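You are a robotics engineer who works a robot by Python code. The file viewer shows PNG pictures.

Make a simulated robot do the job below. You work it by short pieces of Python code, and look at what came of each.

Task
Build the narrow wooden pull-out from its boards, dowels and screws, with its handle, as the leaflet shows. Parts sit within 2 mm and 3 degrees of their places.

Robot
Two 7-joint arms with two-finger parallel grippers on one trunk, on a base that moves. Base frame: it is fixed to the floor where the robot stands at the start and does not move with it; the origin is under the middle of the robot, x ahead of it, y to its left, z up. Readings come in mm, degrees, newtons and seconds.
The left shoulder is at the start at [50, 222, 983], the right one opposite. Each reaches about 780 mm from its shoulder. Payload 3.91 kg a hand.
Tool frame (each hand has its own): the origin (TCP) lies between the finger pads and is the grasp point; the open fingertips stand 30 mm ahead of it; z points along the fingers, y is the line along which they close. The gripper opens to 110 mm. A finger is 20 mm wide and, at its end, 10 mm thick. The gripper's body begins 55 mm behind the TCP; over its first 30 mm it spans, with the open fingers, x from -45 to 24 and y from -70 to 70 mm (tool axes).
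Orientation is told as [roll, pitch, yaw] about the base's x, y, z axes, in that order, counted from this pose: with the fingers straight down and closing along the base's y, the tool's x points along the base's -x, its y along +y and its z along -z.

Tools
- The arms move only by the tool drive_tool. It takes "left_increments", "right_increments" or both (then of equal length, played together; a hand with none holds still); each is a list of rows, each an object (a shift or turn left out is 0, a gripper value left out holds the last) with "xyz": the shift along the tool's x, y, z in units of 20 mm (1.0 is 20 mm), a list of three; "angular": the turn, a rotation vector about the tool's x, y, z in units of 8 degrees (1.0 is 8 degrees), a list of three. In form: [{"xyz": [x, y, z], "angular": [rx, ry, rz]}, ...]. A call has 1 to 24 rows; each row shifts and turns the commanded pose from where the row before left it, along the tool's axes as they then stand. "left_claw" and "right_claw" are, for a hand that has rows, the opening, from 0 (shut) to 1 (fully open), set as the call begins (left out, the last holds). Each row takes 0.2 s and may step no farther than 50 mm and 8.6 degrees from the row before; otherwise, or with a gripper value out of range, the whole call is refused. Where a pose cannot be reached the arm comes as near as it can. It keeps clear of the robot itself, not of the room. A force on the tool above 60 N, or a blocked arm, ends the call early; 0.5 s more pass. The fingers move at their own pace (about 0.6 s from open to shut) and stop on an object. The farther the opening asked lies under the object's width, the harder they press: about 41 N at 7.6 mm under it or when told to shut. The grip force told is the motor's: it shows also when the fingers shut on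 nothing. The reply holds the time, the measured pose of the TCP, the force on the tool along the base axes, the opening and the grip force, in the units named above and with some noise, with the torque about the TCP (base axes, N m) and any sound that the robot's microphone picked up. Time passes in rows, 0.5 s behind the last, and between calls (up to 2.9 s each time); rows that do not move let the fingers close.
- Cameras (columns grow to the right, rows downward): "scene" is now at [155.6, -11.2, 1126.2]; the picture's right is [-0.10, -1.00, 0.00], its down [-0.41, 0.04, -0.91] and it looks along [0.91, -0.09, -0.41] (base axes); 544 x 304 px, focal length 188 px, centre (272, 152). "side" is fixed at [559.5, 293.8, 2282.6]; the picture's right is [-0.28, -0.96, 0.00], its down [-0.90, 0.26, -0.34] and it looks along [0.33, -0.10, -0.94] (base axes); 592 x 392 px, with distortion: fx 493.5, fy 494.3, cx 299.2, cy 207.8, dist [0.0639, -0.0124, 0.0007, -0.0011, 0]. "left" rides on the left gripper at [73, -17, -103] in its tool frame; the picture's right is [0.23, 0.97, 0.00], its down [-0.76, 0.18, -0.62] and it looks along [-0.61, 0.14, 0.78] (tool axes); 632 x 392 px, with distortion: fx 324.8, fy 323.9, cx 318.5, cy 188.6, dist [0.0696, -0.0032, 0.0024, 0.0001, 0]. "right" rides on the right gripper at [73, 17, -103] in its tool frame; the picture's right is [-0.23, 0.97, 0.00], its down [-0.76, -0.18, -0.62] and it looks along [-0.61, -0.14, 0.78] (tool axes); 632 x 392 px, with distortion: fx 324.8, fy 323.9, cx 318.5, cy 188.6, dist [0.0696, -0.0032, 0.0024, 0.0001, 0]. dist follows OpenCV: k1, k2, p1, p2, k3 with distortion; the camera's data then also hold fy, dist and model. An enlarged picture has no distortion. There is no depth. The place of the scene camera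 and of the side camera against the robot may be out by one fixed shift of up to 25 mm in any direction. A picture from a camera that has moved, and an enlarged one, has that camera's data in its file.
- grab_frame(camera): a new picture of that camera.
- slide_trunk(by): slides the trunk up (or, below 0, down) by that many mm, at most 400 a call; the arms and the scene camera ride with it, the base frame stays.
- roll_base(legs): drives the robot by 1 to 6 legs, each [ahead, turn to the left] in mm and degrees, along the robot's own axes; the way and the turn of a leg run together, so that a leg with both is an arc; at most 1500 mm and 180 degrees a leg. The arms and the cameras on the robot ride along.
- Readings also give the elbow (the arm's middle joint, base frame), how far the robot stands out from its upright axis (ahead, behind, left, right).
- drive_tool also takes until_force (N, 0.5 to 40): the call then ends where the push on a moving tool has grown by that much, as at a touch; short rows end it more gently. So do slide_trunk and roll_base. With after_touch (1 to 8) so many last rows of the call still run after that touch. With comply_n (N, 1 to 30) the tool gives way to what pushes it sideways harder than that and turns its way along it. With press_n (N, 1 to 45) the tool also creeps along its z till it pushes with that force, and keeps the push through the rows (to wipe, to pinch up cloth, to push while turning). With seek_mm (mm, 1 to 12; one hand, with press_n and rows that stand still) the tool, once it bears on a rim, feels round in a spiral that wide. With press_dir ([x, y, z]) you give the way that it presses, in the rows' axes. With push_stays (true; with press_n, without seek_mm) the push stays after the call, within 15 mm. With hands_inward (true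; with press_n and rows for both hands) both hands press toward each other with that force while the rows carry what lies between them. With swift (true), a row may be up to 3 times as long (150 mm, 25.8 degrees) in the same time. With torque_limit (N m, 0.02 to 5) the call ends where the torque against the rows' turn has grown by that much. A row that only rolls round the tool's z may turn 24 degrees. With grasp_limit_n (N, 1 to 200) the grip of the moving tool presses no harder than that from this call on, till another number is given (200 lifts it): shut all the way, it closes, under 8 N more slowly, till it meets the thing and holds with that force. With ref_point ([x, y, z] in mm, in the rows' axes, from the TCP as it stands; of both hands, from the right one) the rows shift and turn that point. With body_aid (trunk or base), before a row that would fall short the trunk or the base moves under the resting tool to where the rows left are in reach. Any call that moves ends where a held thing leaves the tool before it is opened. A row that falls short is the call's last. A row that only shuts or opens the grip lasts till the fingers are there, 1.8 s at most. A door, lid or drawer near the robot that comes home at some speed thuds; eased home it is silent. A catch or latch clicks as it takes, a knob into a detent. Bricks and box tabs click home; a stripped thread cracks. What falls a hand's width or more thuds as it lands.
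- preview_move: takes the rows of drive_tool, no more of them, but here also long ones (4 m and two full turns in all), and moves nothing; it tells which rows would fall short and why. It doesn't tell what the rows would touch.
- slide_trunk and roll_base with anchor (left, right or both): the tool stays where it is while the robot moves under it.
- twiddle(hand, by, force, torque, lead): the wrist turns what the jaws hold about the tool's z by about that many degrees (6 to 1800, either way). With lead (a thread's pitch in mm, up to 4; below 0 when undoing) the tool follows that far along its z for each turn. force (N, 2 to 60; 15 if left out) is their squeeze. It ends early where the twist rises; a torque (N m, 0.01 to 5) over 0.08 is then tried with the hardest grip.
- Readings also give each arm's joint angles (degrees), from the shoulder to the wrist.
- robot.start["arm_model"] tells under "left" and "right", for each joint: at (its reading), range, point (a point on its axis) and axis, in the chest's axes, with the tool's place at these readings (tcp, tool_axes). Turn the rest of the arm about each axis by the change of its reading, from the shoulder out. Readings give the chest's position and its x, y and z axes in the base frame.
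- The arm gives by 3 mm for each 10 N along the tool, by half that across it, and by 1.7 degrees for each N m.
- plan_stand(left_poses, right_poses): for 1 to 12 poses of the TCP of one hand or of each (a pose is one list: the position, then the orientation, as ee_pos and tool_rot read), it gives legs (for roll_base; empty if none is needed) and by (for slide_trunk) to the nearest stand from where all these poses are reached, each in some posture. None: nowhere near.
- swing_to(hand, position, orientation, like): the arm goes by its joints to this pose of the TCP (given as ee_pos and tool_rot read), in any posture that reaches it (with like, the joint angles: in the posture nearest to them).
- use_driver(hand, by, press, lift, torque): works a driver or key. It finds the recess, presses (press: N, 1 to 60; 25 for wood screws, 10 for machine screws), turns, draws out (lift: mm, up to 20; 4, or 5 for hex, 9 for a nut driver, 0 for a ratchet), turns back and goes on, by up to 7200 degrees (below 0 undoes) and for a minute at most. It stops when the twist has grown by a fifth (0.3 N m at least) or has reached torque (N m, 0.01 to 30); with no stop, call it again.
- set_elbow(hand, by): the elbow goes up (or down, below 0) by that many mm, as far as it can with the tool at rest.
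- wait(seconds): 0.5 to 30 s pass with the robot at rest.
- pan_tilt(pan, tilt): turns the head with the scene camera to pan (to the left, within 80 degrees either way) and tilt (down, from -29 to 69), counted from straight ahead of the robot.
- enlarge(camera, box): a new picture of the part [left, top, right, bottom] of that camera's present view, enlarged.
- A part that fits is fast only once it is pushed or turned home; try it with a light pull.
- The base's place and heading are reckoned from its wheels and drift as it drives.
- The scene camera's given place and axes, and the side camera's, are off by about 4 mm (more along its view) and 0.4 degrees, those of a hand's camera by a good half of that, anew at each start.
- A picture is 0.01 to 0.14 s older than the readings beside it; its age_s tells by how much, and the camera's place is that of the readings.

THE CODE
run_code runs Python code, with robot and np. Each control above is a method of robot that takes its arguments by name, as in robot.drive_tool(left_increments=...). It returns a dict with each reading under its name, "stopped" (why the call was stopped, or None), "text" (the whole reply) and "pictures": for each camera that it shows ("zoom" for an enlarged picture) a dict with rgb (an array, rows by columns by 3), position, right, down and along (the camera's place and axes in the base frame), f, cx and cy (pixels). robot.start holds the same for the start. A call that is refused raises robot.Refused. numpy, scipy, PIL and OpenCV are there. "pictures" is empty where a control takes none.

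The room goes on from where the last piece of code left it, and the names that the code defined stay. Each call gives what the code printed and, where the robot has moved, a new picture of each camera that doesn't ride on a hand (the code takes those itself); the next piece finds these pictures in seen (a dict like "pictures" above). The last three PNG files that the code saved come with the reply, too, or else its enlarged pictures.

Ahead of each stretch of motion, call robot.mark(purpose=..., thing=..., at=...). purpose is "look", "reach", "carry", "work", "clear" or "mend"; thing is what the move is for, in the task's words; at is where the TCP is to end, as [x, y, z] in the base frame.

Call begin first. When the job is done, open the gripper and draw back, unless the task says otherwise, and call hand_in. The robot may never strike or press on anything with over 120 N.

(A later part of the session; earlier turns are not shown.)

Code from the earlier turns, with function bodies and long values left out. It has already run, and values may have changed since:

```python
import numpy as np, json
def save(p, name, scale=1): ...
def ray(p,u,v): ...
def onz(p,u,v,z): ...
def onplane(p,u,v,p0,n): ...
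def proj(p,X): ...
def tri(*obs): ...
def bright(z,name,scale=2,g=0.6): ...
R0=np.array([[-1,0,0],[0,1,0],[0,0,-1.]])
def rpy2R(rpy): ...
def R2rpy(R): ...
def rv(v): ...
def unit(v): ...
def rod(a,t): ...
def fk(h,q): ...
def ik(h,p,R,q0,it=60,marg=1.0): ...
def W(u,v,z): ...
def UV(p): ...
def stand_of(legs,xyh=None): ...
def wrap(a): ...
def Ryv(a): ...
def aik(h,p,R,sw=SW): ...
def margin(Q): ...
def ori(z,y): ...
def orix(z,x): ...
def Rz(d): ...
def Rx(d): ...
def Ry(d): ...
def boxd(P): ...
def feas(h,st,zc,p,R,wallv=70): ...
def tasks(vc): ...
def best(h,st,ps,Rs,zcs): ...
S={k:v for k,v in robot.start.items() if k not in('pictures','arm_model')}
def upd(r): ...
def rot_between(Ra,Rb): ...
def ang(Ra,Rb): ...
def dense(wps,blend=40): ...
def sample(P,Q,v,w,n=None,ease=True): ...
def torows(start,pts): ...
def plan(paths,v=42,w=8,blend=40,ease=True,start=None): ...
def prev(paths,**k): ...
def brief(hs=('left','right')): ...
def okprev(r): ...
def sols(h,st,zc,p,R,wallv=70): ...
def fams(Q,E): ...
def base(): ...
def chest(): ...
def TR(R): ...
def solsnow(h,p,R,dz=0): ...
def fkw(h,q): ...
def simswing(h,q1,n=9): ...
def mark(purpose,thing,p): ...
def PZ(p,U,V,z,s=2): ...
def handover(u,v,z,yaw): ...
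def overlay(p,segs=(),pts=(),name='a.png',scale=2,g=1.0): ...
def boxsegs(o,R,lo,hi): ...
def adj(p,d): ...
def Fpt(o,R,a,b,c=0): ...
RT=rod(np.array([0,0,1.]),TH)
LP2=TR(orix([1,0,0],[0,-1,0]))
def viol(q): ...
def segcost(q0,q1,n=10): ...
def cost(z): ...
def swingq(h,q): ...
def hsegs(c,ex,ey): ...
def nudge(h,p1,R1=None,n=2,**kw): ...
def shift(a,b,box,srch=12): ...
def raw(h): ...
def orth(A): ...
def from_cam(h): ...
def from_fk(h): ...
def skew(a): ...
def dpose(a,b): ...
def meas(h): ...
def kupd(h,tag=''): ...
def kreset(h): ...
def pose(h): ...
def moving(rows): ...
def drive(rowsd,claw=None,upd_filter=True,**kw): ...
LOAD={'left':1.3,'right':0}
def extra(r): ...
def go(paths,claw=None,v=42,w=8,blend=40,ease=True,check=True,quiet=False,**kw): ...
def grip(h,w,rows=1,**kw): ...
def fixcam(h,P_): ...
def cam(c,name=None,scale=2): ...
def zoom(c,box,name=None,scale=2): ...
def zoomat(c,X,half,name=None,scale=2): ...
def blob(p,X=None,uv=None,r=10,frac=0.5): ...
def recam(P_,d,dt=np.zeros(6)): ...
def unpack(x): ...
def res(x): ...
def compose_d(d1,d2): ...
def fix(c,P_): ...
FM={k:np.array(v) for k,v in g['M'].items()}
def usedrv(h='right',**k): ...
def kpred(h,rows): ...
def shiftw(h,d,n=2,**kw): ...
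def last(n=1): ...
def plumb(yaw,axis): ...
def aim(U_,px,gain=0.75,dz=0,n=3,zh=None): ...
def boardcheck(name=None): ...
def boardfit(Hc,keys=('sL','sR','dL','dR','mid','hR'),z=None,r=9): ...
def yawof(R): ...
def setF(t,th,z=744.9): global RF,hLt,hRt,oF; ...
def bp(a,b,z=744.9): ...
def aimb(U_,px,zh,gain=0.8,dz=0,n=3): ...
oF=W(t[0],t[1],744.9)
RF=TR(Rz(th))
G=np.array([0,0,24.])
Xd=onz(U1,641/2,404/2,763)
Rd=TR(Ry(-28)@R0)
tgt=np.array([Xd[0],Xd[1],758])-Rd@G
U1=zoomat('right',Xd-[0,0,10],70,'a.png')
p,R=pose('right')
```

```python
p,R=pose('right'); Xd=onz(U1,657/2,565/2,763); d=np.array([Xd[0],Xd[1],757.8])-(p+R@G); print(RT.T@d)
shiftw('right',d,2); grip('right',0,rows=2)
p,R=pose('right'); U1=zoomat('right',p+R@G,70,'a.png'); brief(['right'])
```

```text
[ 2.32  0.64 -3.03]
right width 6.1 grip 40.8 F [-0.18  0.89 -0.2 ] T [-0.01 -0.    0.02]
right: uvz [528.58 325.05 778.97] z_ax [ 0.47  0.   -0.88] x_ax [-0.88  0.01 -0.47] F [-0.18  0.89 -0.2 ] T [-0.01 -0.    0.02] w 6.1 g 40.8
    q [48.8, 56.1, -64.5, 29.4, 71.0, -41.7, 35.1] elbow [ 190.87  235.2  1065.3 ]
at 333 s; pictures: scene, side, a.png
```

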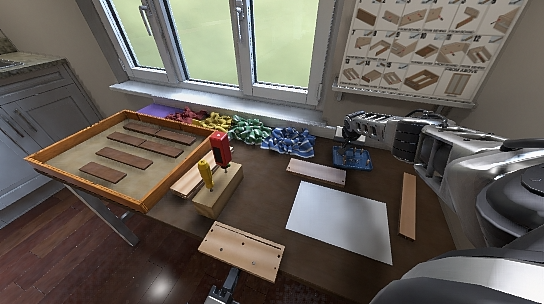

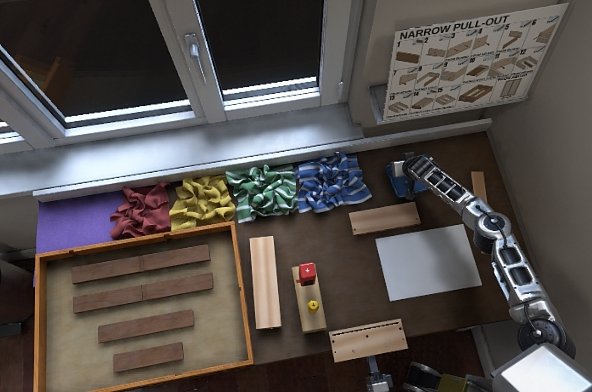

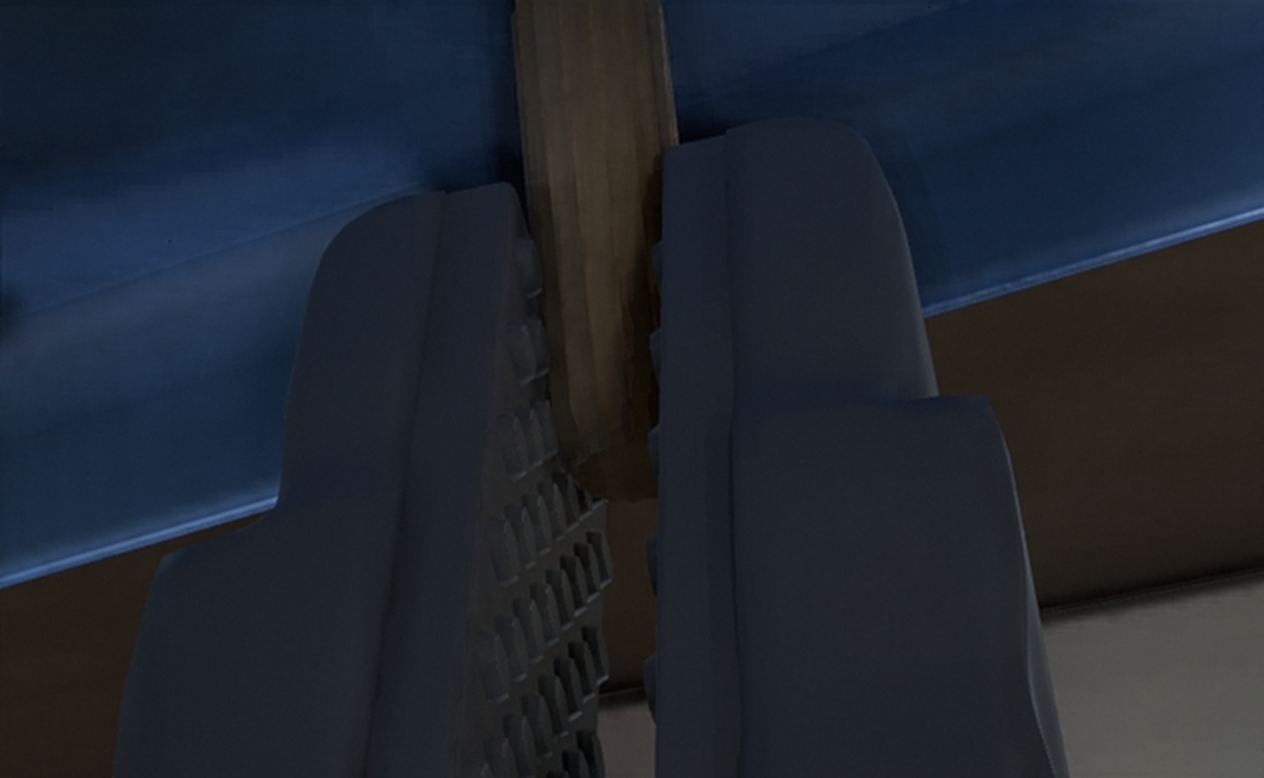

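```python
p,R=pose('right'); DA=R.T@np.array([0,0,-1.]); DB=R.T@(np.array([Xd[0],Xd[1],733.])-p); DB[1]=0; print(DA,DB)
hD=Fpt(oF,RF,*FM['dL']); print(UV(hD))
Rg=R.copy(); tgt=hD+[0,0,7]-Rg@DB
mark('carry','dowel',tgt+[0,0,-17])
go({'right':[(p+RT@np.array([-8,0,60]),R),(W(250,450,870),R),(tgt+RT@np.array([0,-25,40]),R),(tgt,R)]},v=42,blend=35)
p,R=pose('right'); B=p+R@DB; U1=zoomat('right',B,70,'a.png'); print('bottom',UV(B),proj(U1,B)*2,'target',proj(U1,[B[0],B[1],744.9])*2,'hole',proj(U1,hD)*2)
Hc=zoomat('scene',hD+[0,0,10],25,'b.png'); L1=zoomat('left',hD+[0,0,15],100,'c.png')
```

```text
[ 0.47 -0.01  0.88] [11.4   0.   45.95]
[ 22.2  654.39 744.9 ]
right: uvz [ 10.3  655.07 796.42] z_ax [ 0.47 -0.   -0.88] x_ax [-0.88  0.01 -0.47] F [-0.92  0.21  0.3 ] T [-0.04  0.01 -0.01] w 6.1 g 41.8
    q [51.1, 12.2, -81.2, 85.5, 29.8, -103.3, 125.6] elbow [ 80.67 418.05 994.9 ]
bottom [ 21.7  655.05 750.46] [631.75 385.82] target [622.36 303.54] hole [612.72 312.42]
at 338 s; pictures: scene, side, a.png, b.png, c.png
```

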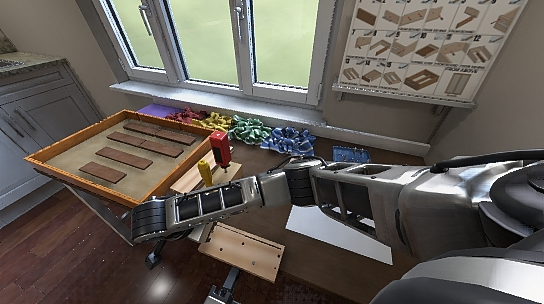

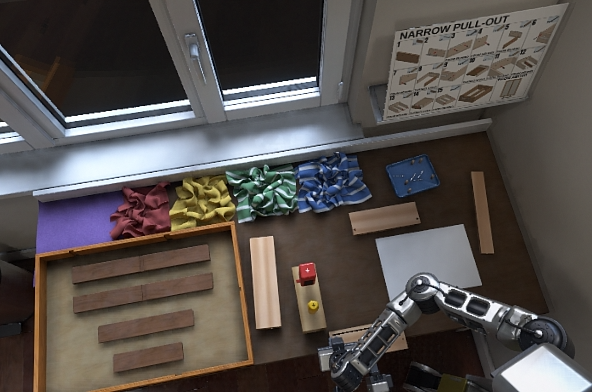

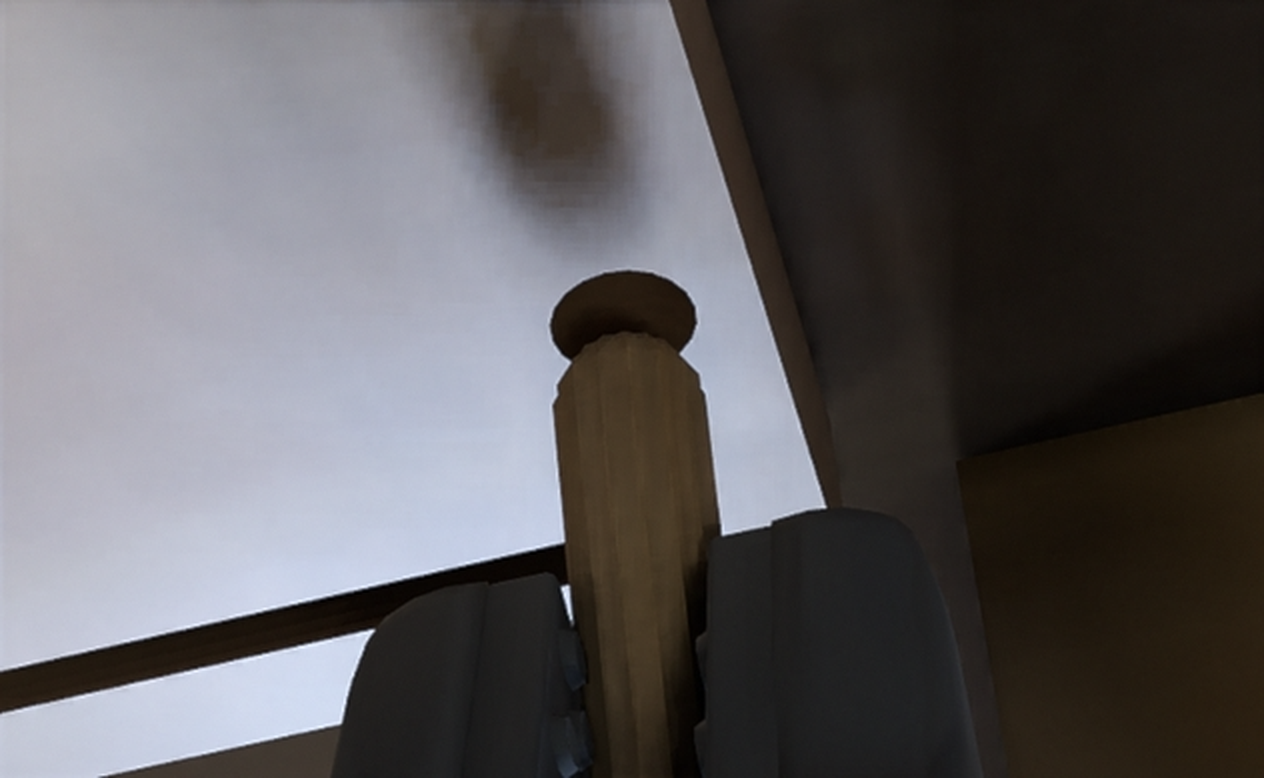

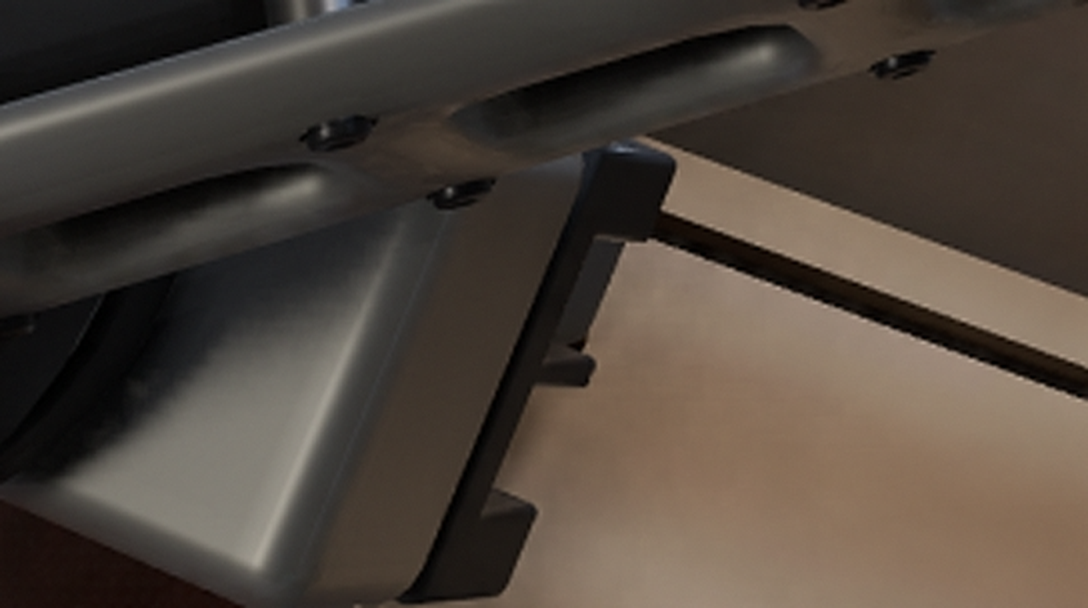

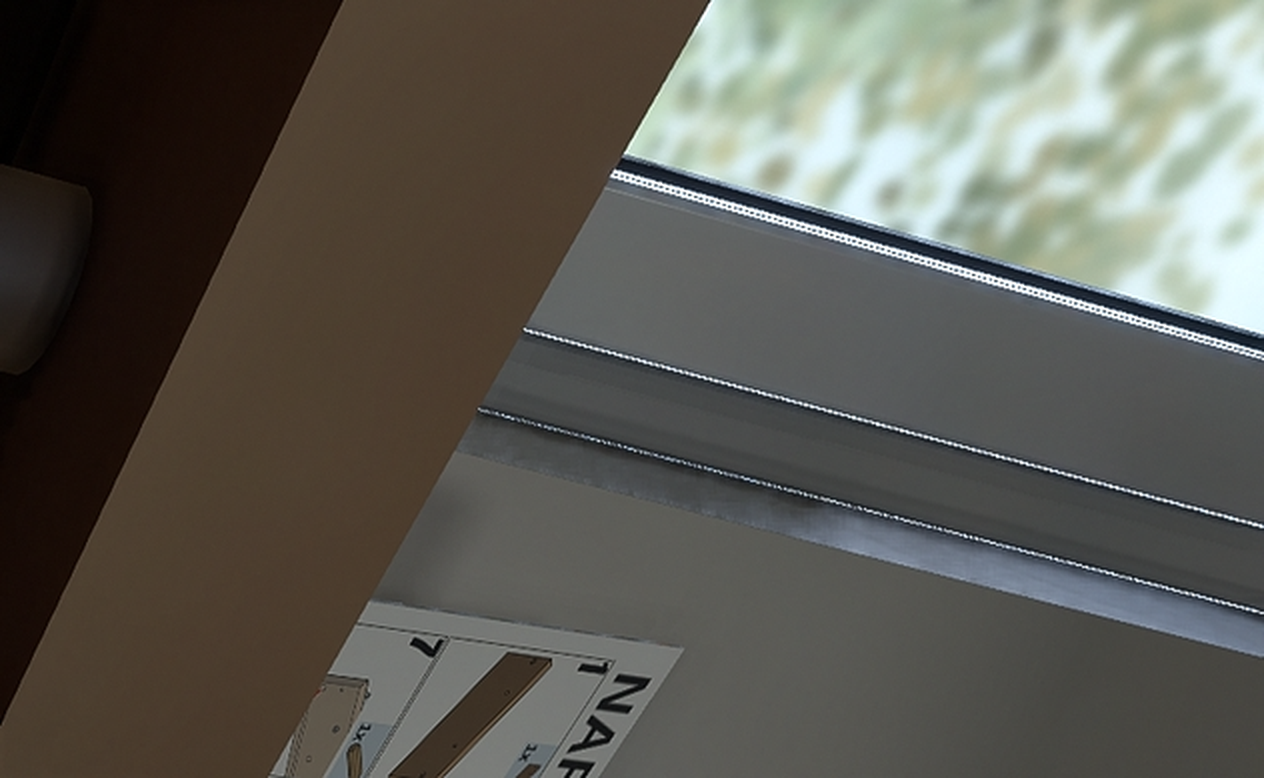

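```python
p,R=pose('right'); Xh=onz(U1,623/2,322/2,744.9); d=Xh-(p+R@DB); print(RT.T@d); d[2]=0
shiftw('right',d+RT@np.array([0.4,0,-3.]),2)
p,R=pose('right'); B=p+R@DB; U1=zoomat('right',B,70,'a.png'); print('bottom',UV(B),proj(U1,B)*2,'target',proj(U1,[B[0],B[1],744.9])*2)
```

```text
[ 1.41 -0.31 -5.56]
bottom [ 23.75 654.86 746.47] [631.75 385.82] target [629.08 362.42]
at 338 s; pictures: scene, side, a.png
```

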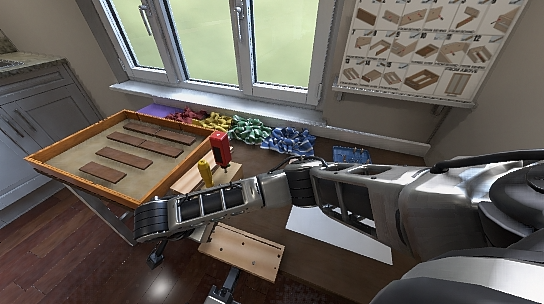

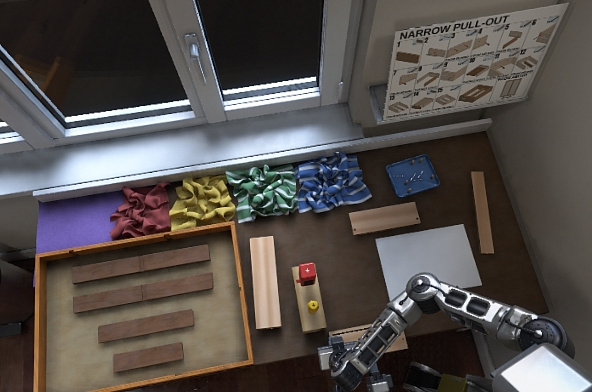

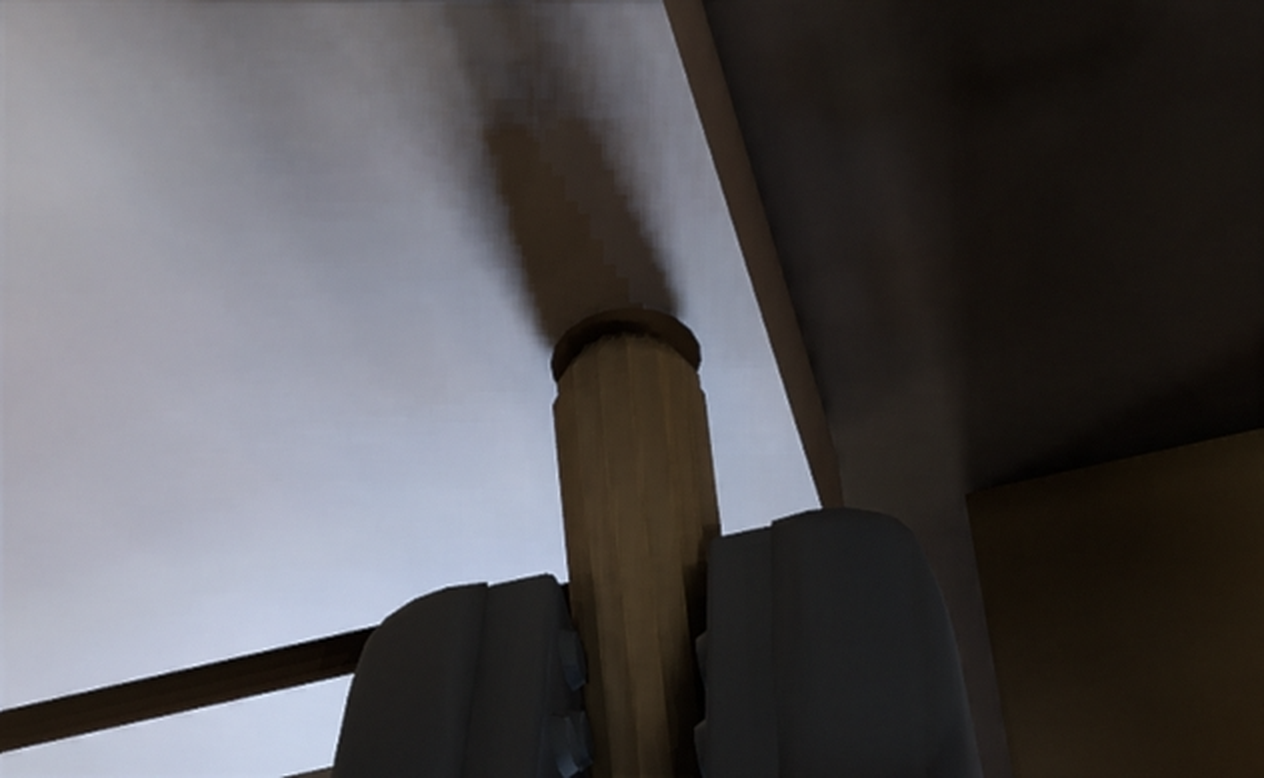

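```python
p,R=pose('right'); mark('work','dowel',p+[0,0,-12]); z0=(p+R@DB)[2]
r=drive({'right':[{}]*4},press_n=28,seek_mm=3,press_dir=[float(x) for x in DA]); brief()
p,R=pose('right'); B=p+R@DB; print('bottom',UV(B)); U1=zoomat('right',B,70,'a.png')
```

```text
>> the right tool went since the first touch: [-0.4, 0.3, -10.8]
STOPPED stopped in row 4 (right hand): it sank and bears again, or is held from two sides; the com
left: uvz [-35.08 550.47 699.42] z_ax [ 1.    0.02 -0.  ] x_ax [-0.02  1.    0.  ] F [-1.92  0.12  0.2 ] T [-0.02 -0.01  0.14] w 10.9 g 41.4
    q [26.0, 10.6, -103.8, 59.5, -110.5, -49.2, 63.2] elbow [-408.47  621.72  908.1 ]
right: uvz [ 12.05 656.37 775.91] z_ax [ 0.53  0.   -0.85] x_ax [-0.85  0.01 -0.53] F [-0.1  -2.12  2.9 ] T [-0.08  0.01  0.07] w 6.1 g 41.3
    q [49.3, 10.2, -83.1, 81.2, 25.1, -102.1, 126.2] elbow [ 71.88 421.74 984.4 ]
bottom [ 26.49 656.48 730.82]
at 345 s; pictures: scene, side, a.png
```

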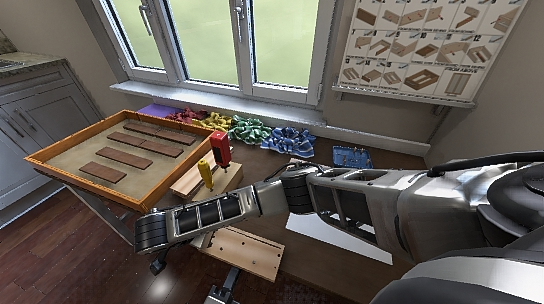

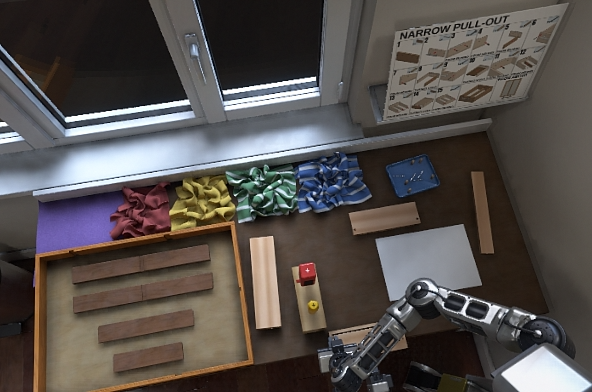

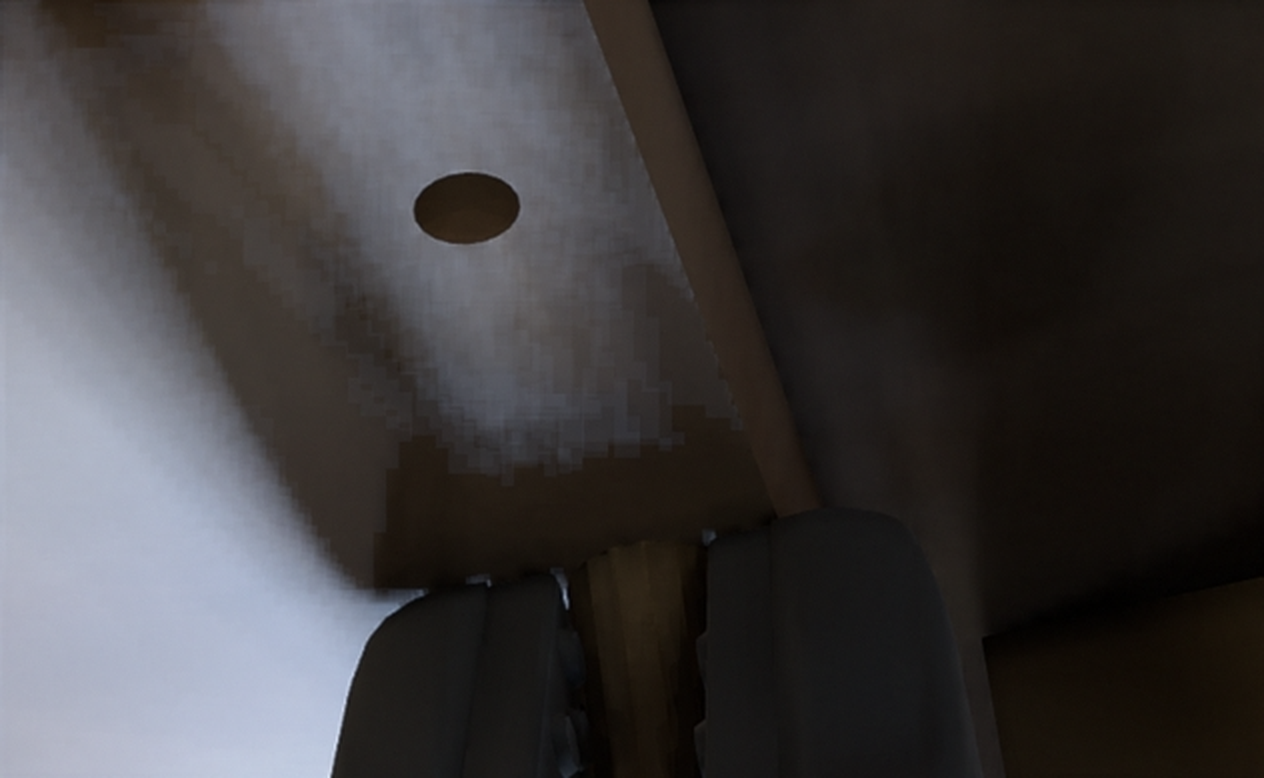

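```python
p,R=pose('right'); U1=zoomat('right',p+R@G,70); 
im=U1['rgb'].astype(float); im=(255*(im/255)**0.55).astype(np.uint8)
from PIL import Image
Image.fromarray(im).resize((1264,778),Image.LANCZOS).save('a.png')
print(last()[-700:] if isinstance(last(),str) else '')
ZS=zoomat('side',hD,25,'b.png')
for h in (10,15,18,20,22): print(h,proj(U1,W(23.3,655.3,744.9+h))*2)
```

```text
right reset | [0. 0. 0. 0. 0. 0.] | [-1.9  -0.24  1.04  0.04  0.05  0.01] | [-0.36 -1.07  0.33  0.02 -0.02 -0.01]

10 [603.18 369.54]
15 [614.54 459.34]
18 [621.49 514.28]
20 [626.18 551.36]
22 [630.92 588.81]
at 345 s; pictures: a.png, b.png
```

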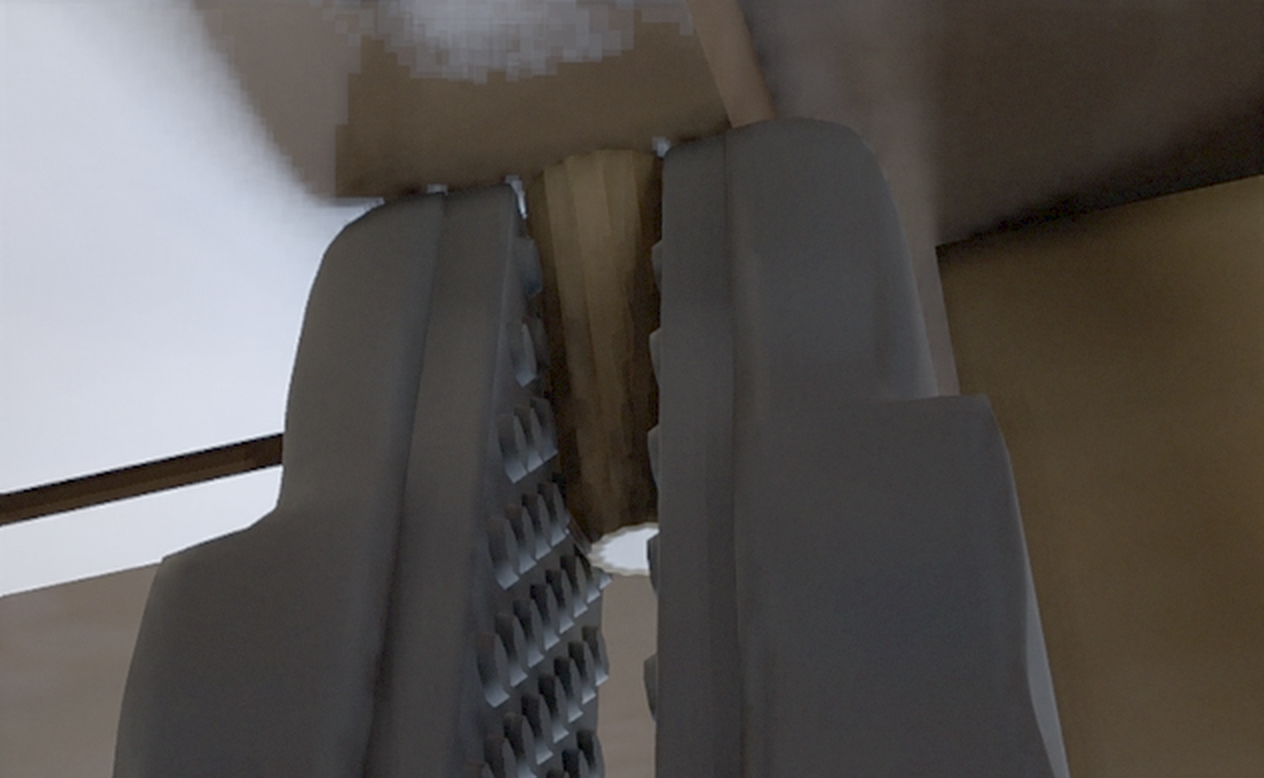

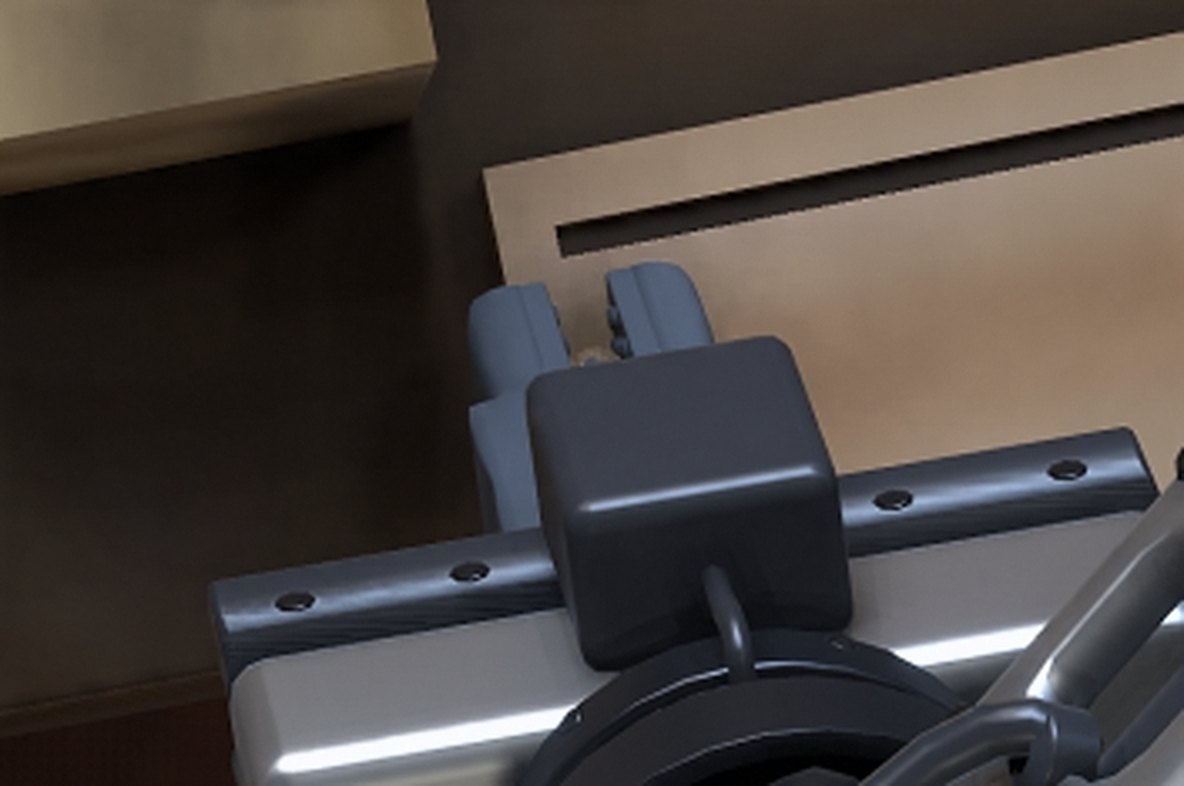

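```python
def gam(P,name,g=0.5,scale=2):
    im=P['rgb'].astype(float); im=(255*(im/255)**g).astype(np.uint8); Image.fromarray(im).resize((im.shape[1]*scale,im.shape[0]*scale),Image.LANCZOS).save(name)
Hc=zoomat('scene',W(-15,553,735),75)
t,th,e=boardfit(Hc,keys=('sR','dR','mid')); print(t,th,e)
X=Fpt(oF,RF,*FM['dR']); Z=zoomat('scene',X,4); gam(Z,'a.png',0.45)
for d in (0,8,10,12): print(d,proj(Z,X-[0,0,d])*2)
X2=Fpt(oF,RF,*FM['mid']); Z2=zoomat('scene',X2,4); gam(Z2,'b.png',0.45)
for d in (0,8,10,12): print(d,proj(Z2,X2-[0,0,d])*2)
```

```text
[-33.49 551.32] 0.8999012035803535 [0.04 0.03 0.02]
0 [543.09 304.07]
8 [540.9  343.28]
10 [540.36 352.96]
12 [539.82 362.58]
0 [545.55 303.19]
8 [554.75 344.45]
10 [557.03 354.64]
12 [559.29 364.78]
at 345 s; pictures: a.png, b.png
```

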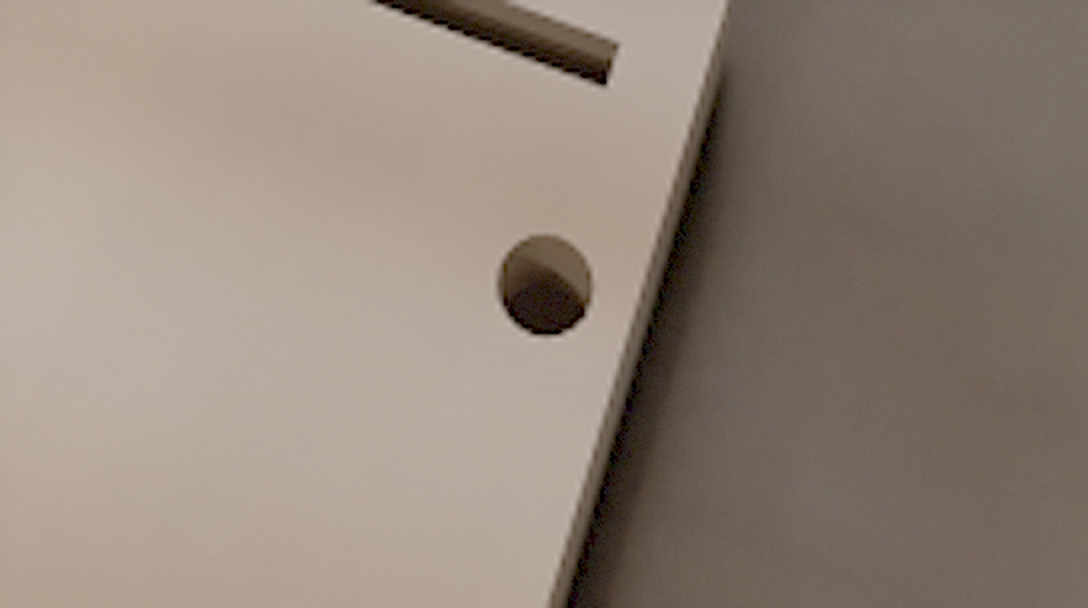

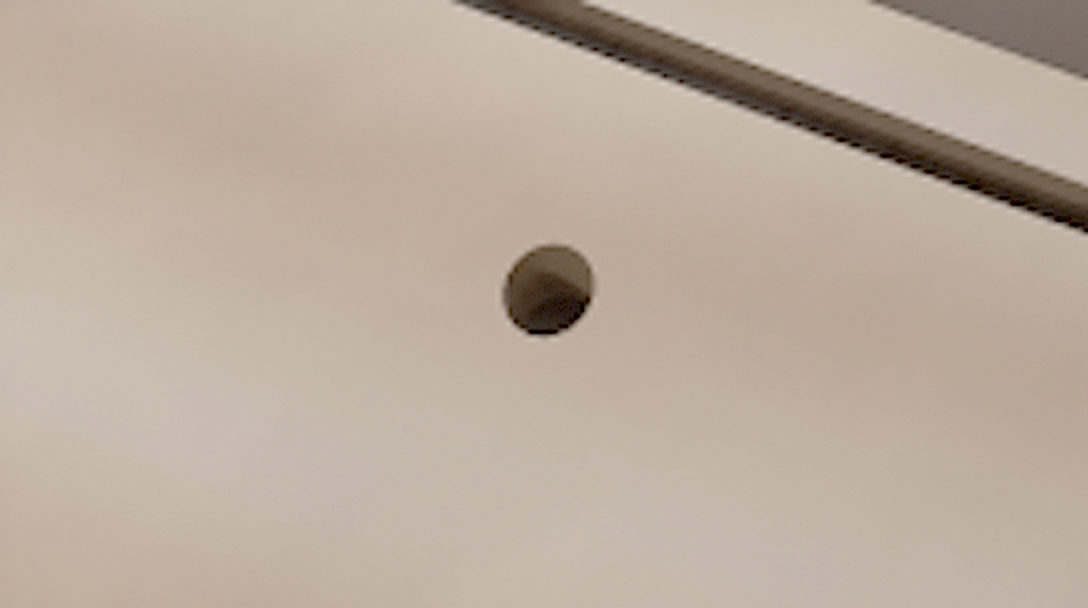

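```python
oF=W(t[0],t[1],744.9); RF=TR(Rz(th)); hD=Fpt(oF,RF,*FM['dL'])
pl,Rl=pose('left')
RLg=TR(Rz(th))@RT.T@LP2
print(RT.T@RLg)
gL=Fpt(oF,RF,22,6,-25.75); print(UV(gL))
def roll(R,a): return R@Rz(a)
back=pl+RT@np.array([-48,0,0])
pathL=[(back,Rl),(W(-92,560,708),roll(Rl,60)),(W(-92,570,717),roll(Rl,120)),(gL+RT@np.array([-55,0,0]),RLg)]
r=prev({'left':pathL+[(gL,RLg)]},blend=15); print(r['text'][:500])
for i,j in enumerate(robot.start['arm_model']['left']['joints'] if 'joints' in robot.start['arm_model']['left'] else []): print(i,j['range'])
Q,E=solsnow('left',gL,RLg); q=np.array(S['left_joint angles'])+[0,0,0,0,0,0,-180]; i=np.argmin(np.abs(Q-q).sum(1)); print(Q[i],E[i])
```

```text
[[ 0.02  0.    1.  ]
 [-1.    0.    0.02]
 [ 0.   -1.    0.  ]]
[-27.83 573.41 719.15]
left hand would fall short: row 2, 3, 4, 5 (row 2: the arm would meet the robot's body; short by 6.0 mm and 2.0 degrees; another posture of the arm reaches the last pose; with body_aid the robot looks for a place from which the rows are in reach)
[  30.41   13.06 -104.62   63.73 -107.96  -47.11 -116.57] [-410.5   646.67  920.11]
at 345 s; pictures: scene, side
```

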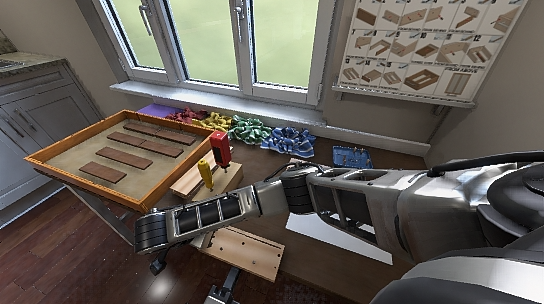

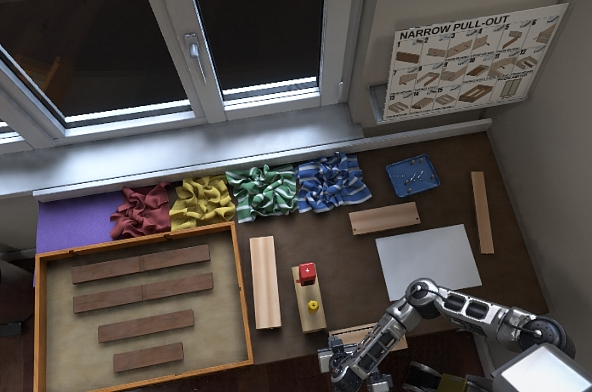

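```python
def yawed(R,a): return TR(Rz(a))@RT.T@R
for dv,yw in ((22,0),(24,-4),(26,-8)):
    back=pl+RT@np.array([-44,dv,0])
    pathL=[(back,yawed(Rl,yw)),(W(-84,556+dv,708),roll(yawed(Rl,yw),60)),(W(-84,556+dv,717),roll(yawed(Rl,yw),120)),(gL+RT@np.array([-48,2,0]),RLg)]
    r=prev({'left':pathL+[(gL,RLg)]},blend=15); print(dv,yw,r['text'][:300])
```

```text
22 0 every row is in reach
24 -4 every row is in reach
26 -8 every row is in reach
at 345 s; pictures: scene, side
```

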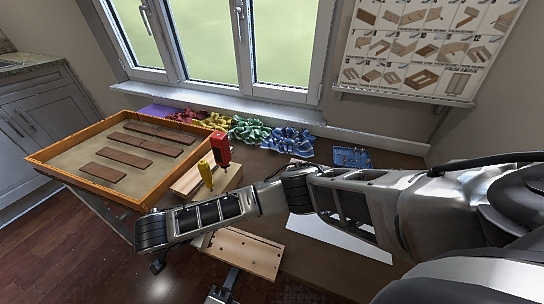

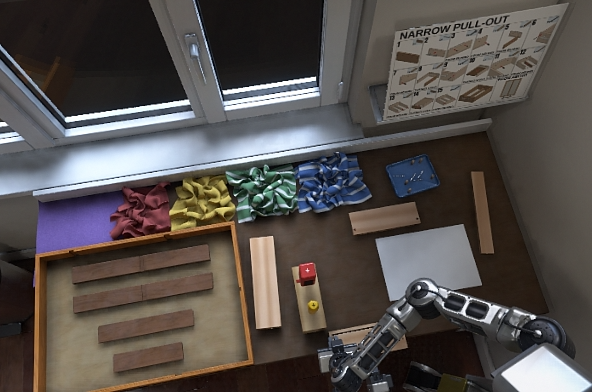

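```python
p,R=pose('right'); mark('reach','front with its handle',gL)
drive({'right':[{'xyz':[float(x) for x in R.T@np.array([0,0,-0.8])/20]}]*2,'left':[{}]*2}); print(S['right_ft_force'])
grip('left',18,rows=1); LOAD['left']=0; kreset('left')
dv,yw=24,-4
back=pl+RT@np.array([-44,dv,0])
go({'left':[(back,yawed(Rl,yw))]},v=15,check=False)
pathL=[(W(-84,556+dv,708),roll(yawed(Rl,yw),60)),(W(-84,556+dv,717),roll(yawed(Rl,yw),120)),(gL+RT@np.array([-46,0,0]),RLg)]
go({'left':pathL},claw={'left':68},blend=15)
brief(['right']); L0=cam('left','a.png'); Hc=zoomat('scene',W(-15,553,735),75,'b.png'); print(boardfit(Hc,keys=('sR','dR','mid')))
```

```text
[0.6, -3.3, 6.6]
left width 18.2 grip 0.0 F [-0.87 -0.38 -0.1 ] T [-0.01 -0.    0.02]
left: uvz [-79.07 572.69 699.51] z_ax [ 1.   -0.05 -0.  ] x_ax [ 0.05  1.   -0.  ] F [ 0.96 -0.61  0.7 ] T [ 0.04  0.01 -0.01] w 18.2 g 0.2
    q [29.1, 17.4, -108.8, 62.1, -115.3, -52.3, 70.6] elbow [-432.71  652.87  927.9 ]
left: uvz [-74.63 575.42 718.05] z_ax [ 1.    0.02 -0.  ] x_ax [ 0.02 -1.   -0.  ] F [-0.36 -0.44  0.4 ] T [-0.01  0.01  0.01] w 67.7 g 0.0
    q [12.3, 20.1, -77.3, 69.0, -142.5, -37.3, -103.7] elbow [-484.45  600.97  903.3 ]
right: uvz [ 12.05 656.37 774.31] z_ax [ 0.53  0.   -0.85] x_ax [-0.85  0.01 -0.53] F [ 1.11 -1.1   8.3 ] T [-0.06 -0.03 -0.03] w 6.1 g 41.2
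    q [48.9, 9.7, -83.4, 79.9, 24.7, -101.2, 126.3] elbow [ 66.81 419.15 987.8 ]
(array([-33.54, 551.6 ]), np.float64(0.9727223802877902), array([0.02, 0.05, 0.06]))
at 353 s; pictures: scene, side, a.png, b.png
```

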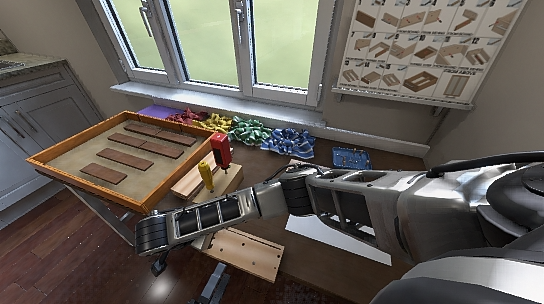

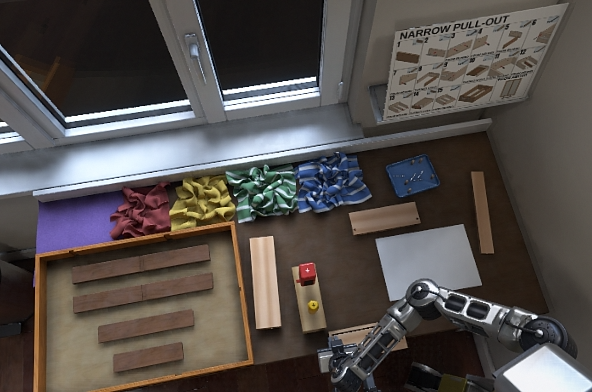

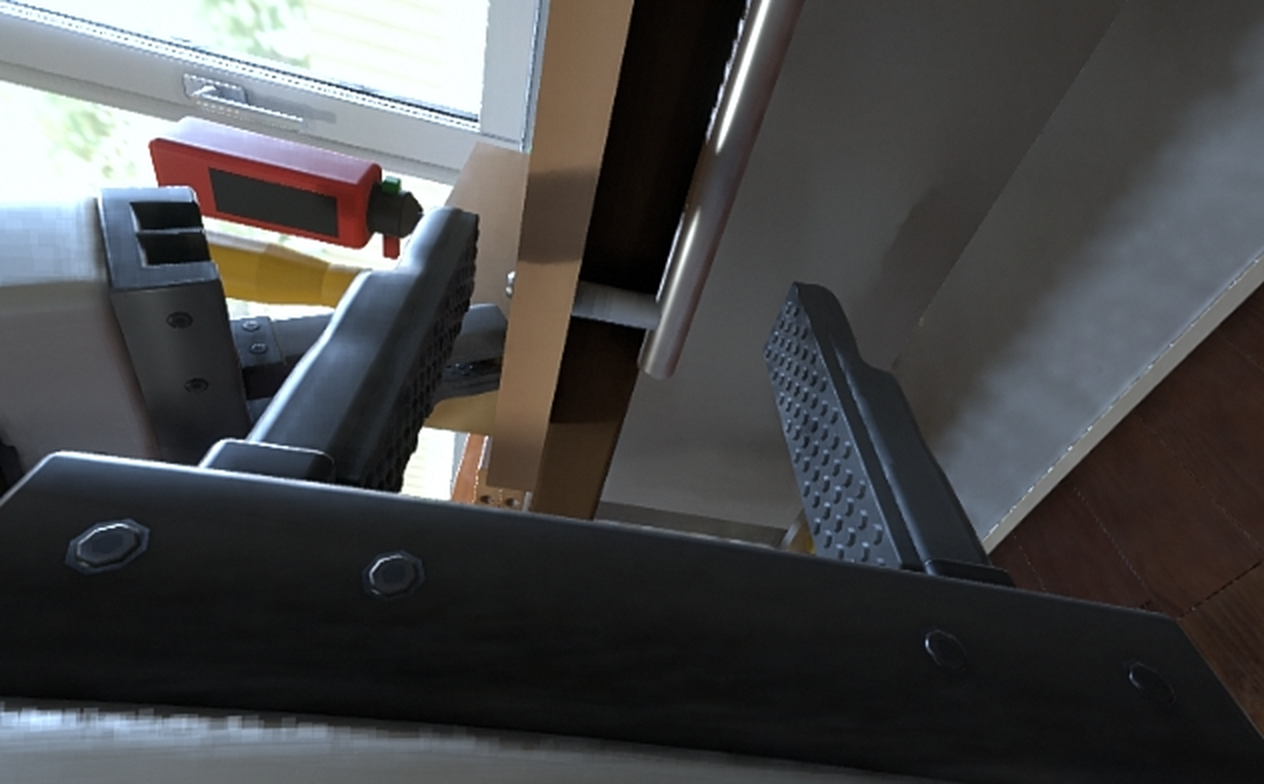

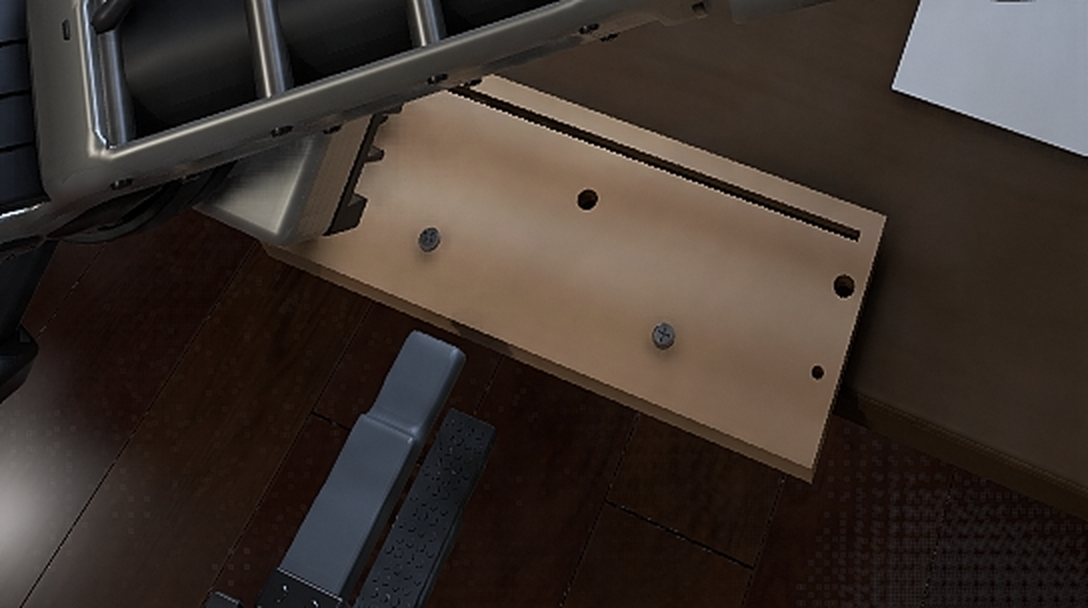

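```python
go({'left':[(gL,RLg)]},v=14)
grip('left',0,rows=3); brief()
L0=cam('left','a.png'); Hc=zoomat('scene',W(-15,553,735),75,'b.png'); print(boardfit(Hc,keys=('sR','dR','mid')))
```

```text
left: uvz [-27.37 573.54 718.86] z_ax [ 1.    0.02 -0.  ] x_ax [ 0.02 -1.   -0.  ] F [-0.48 -0.25  0.3 ] T [0.01 0.02 0.01] w 67.7 g 0.1
    q [15.8, 12.4, -77.6, 61.4, -142.2, -36.0, -102.6] elbow [-441.    593.93  901.8 ]
left width 50.4 grip 41.5 F [-1.55 -0.65  3.9 ] T [-0.02 -0.    0.02]
left: uvz [-27.37 573.54 718.86] z_ax [ 1.    0.02 -0.  ] x_ax [ 0.02 -1.   -0.  ] F [-1.55 -0.65  3.9 ] T [-0.02 -0.    0.02] w 50.4 g 41.5
    q [15.9, 12.4, -77.6, 61.4, -142.2, -36.2, -102.5] elbow [-440.92  594.14  900.9 ]
right: uvz [ 12.05 656.37 774.31] z_ax [ 0.53  0.   -0.85] x_ax [-0.85  0.01 -0.53] F [ 0.44 -1.47  7.6 ] T [-0.1  -0.06  0.02] w 6.1 g 40.8
    q [48.9, 9.7, -83.5, 79.8, 24.6, -101.2, 126.4] elbow [ 66.81 419.15 987.8 ]
(array([-33.48, 551.64]), np.float64(1.0276337879515647), array([0.01, 0.06, 0.06]))
at 361 s; pictures: scene, side, a.png, b.png
```

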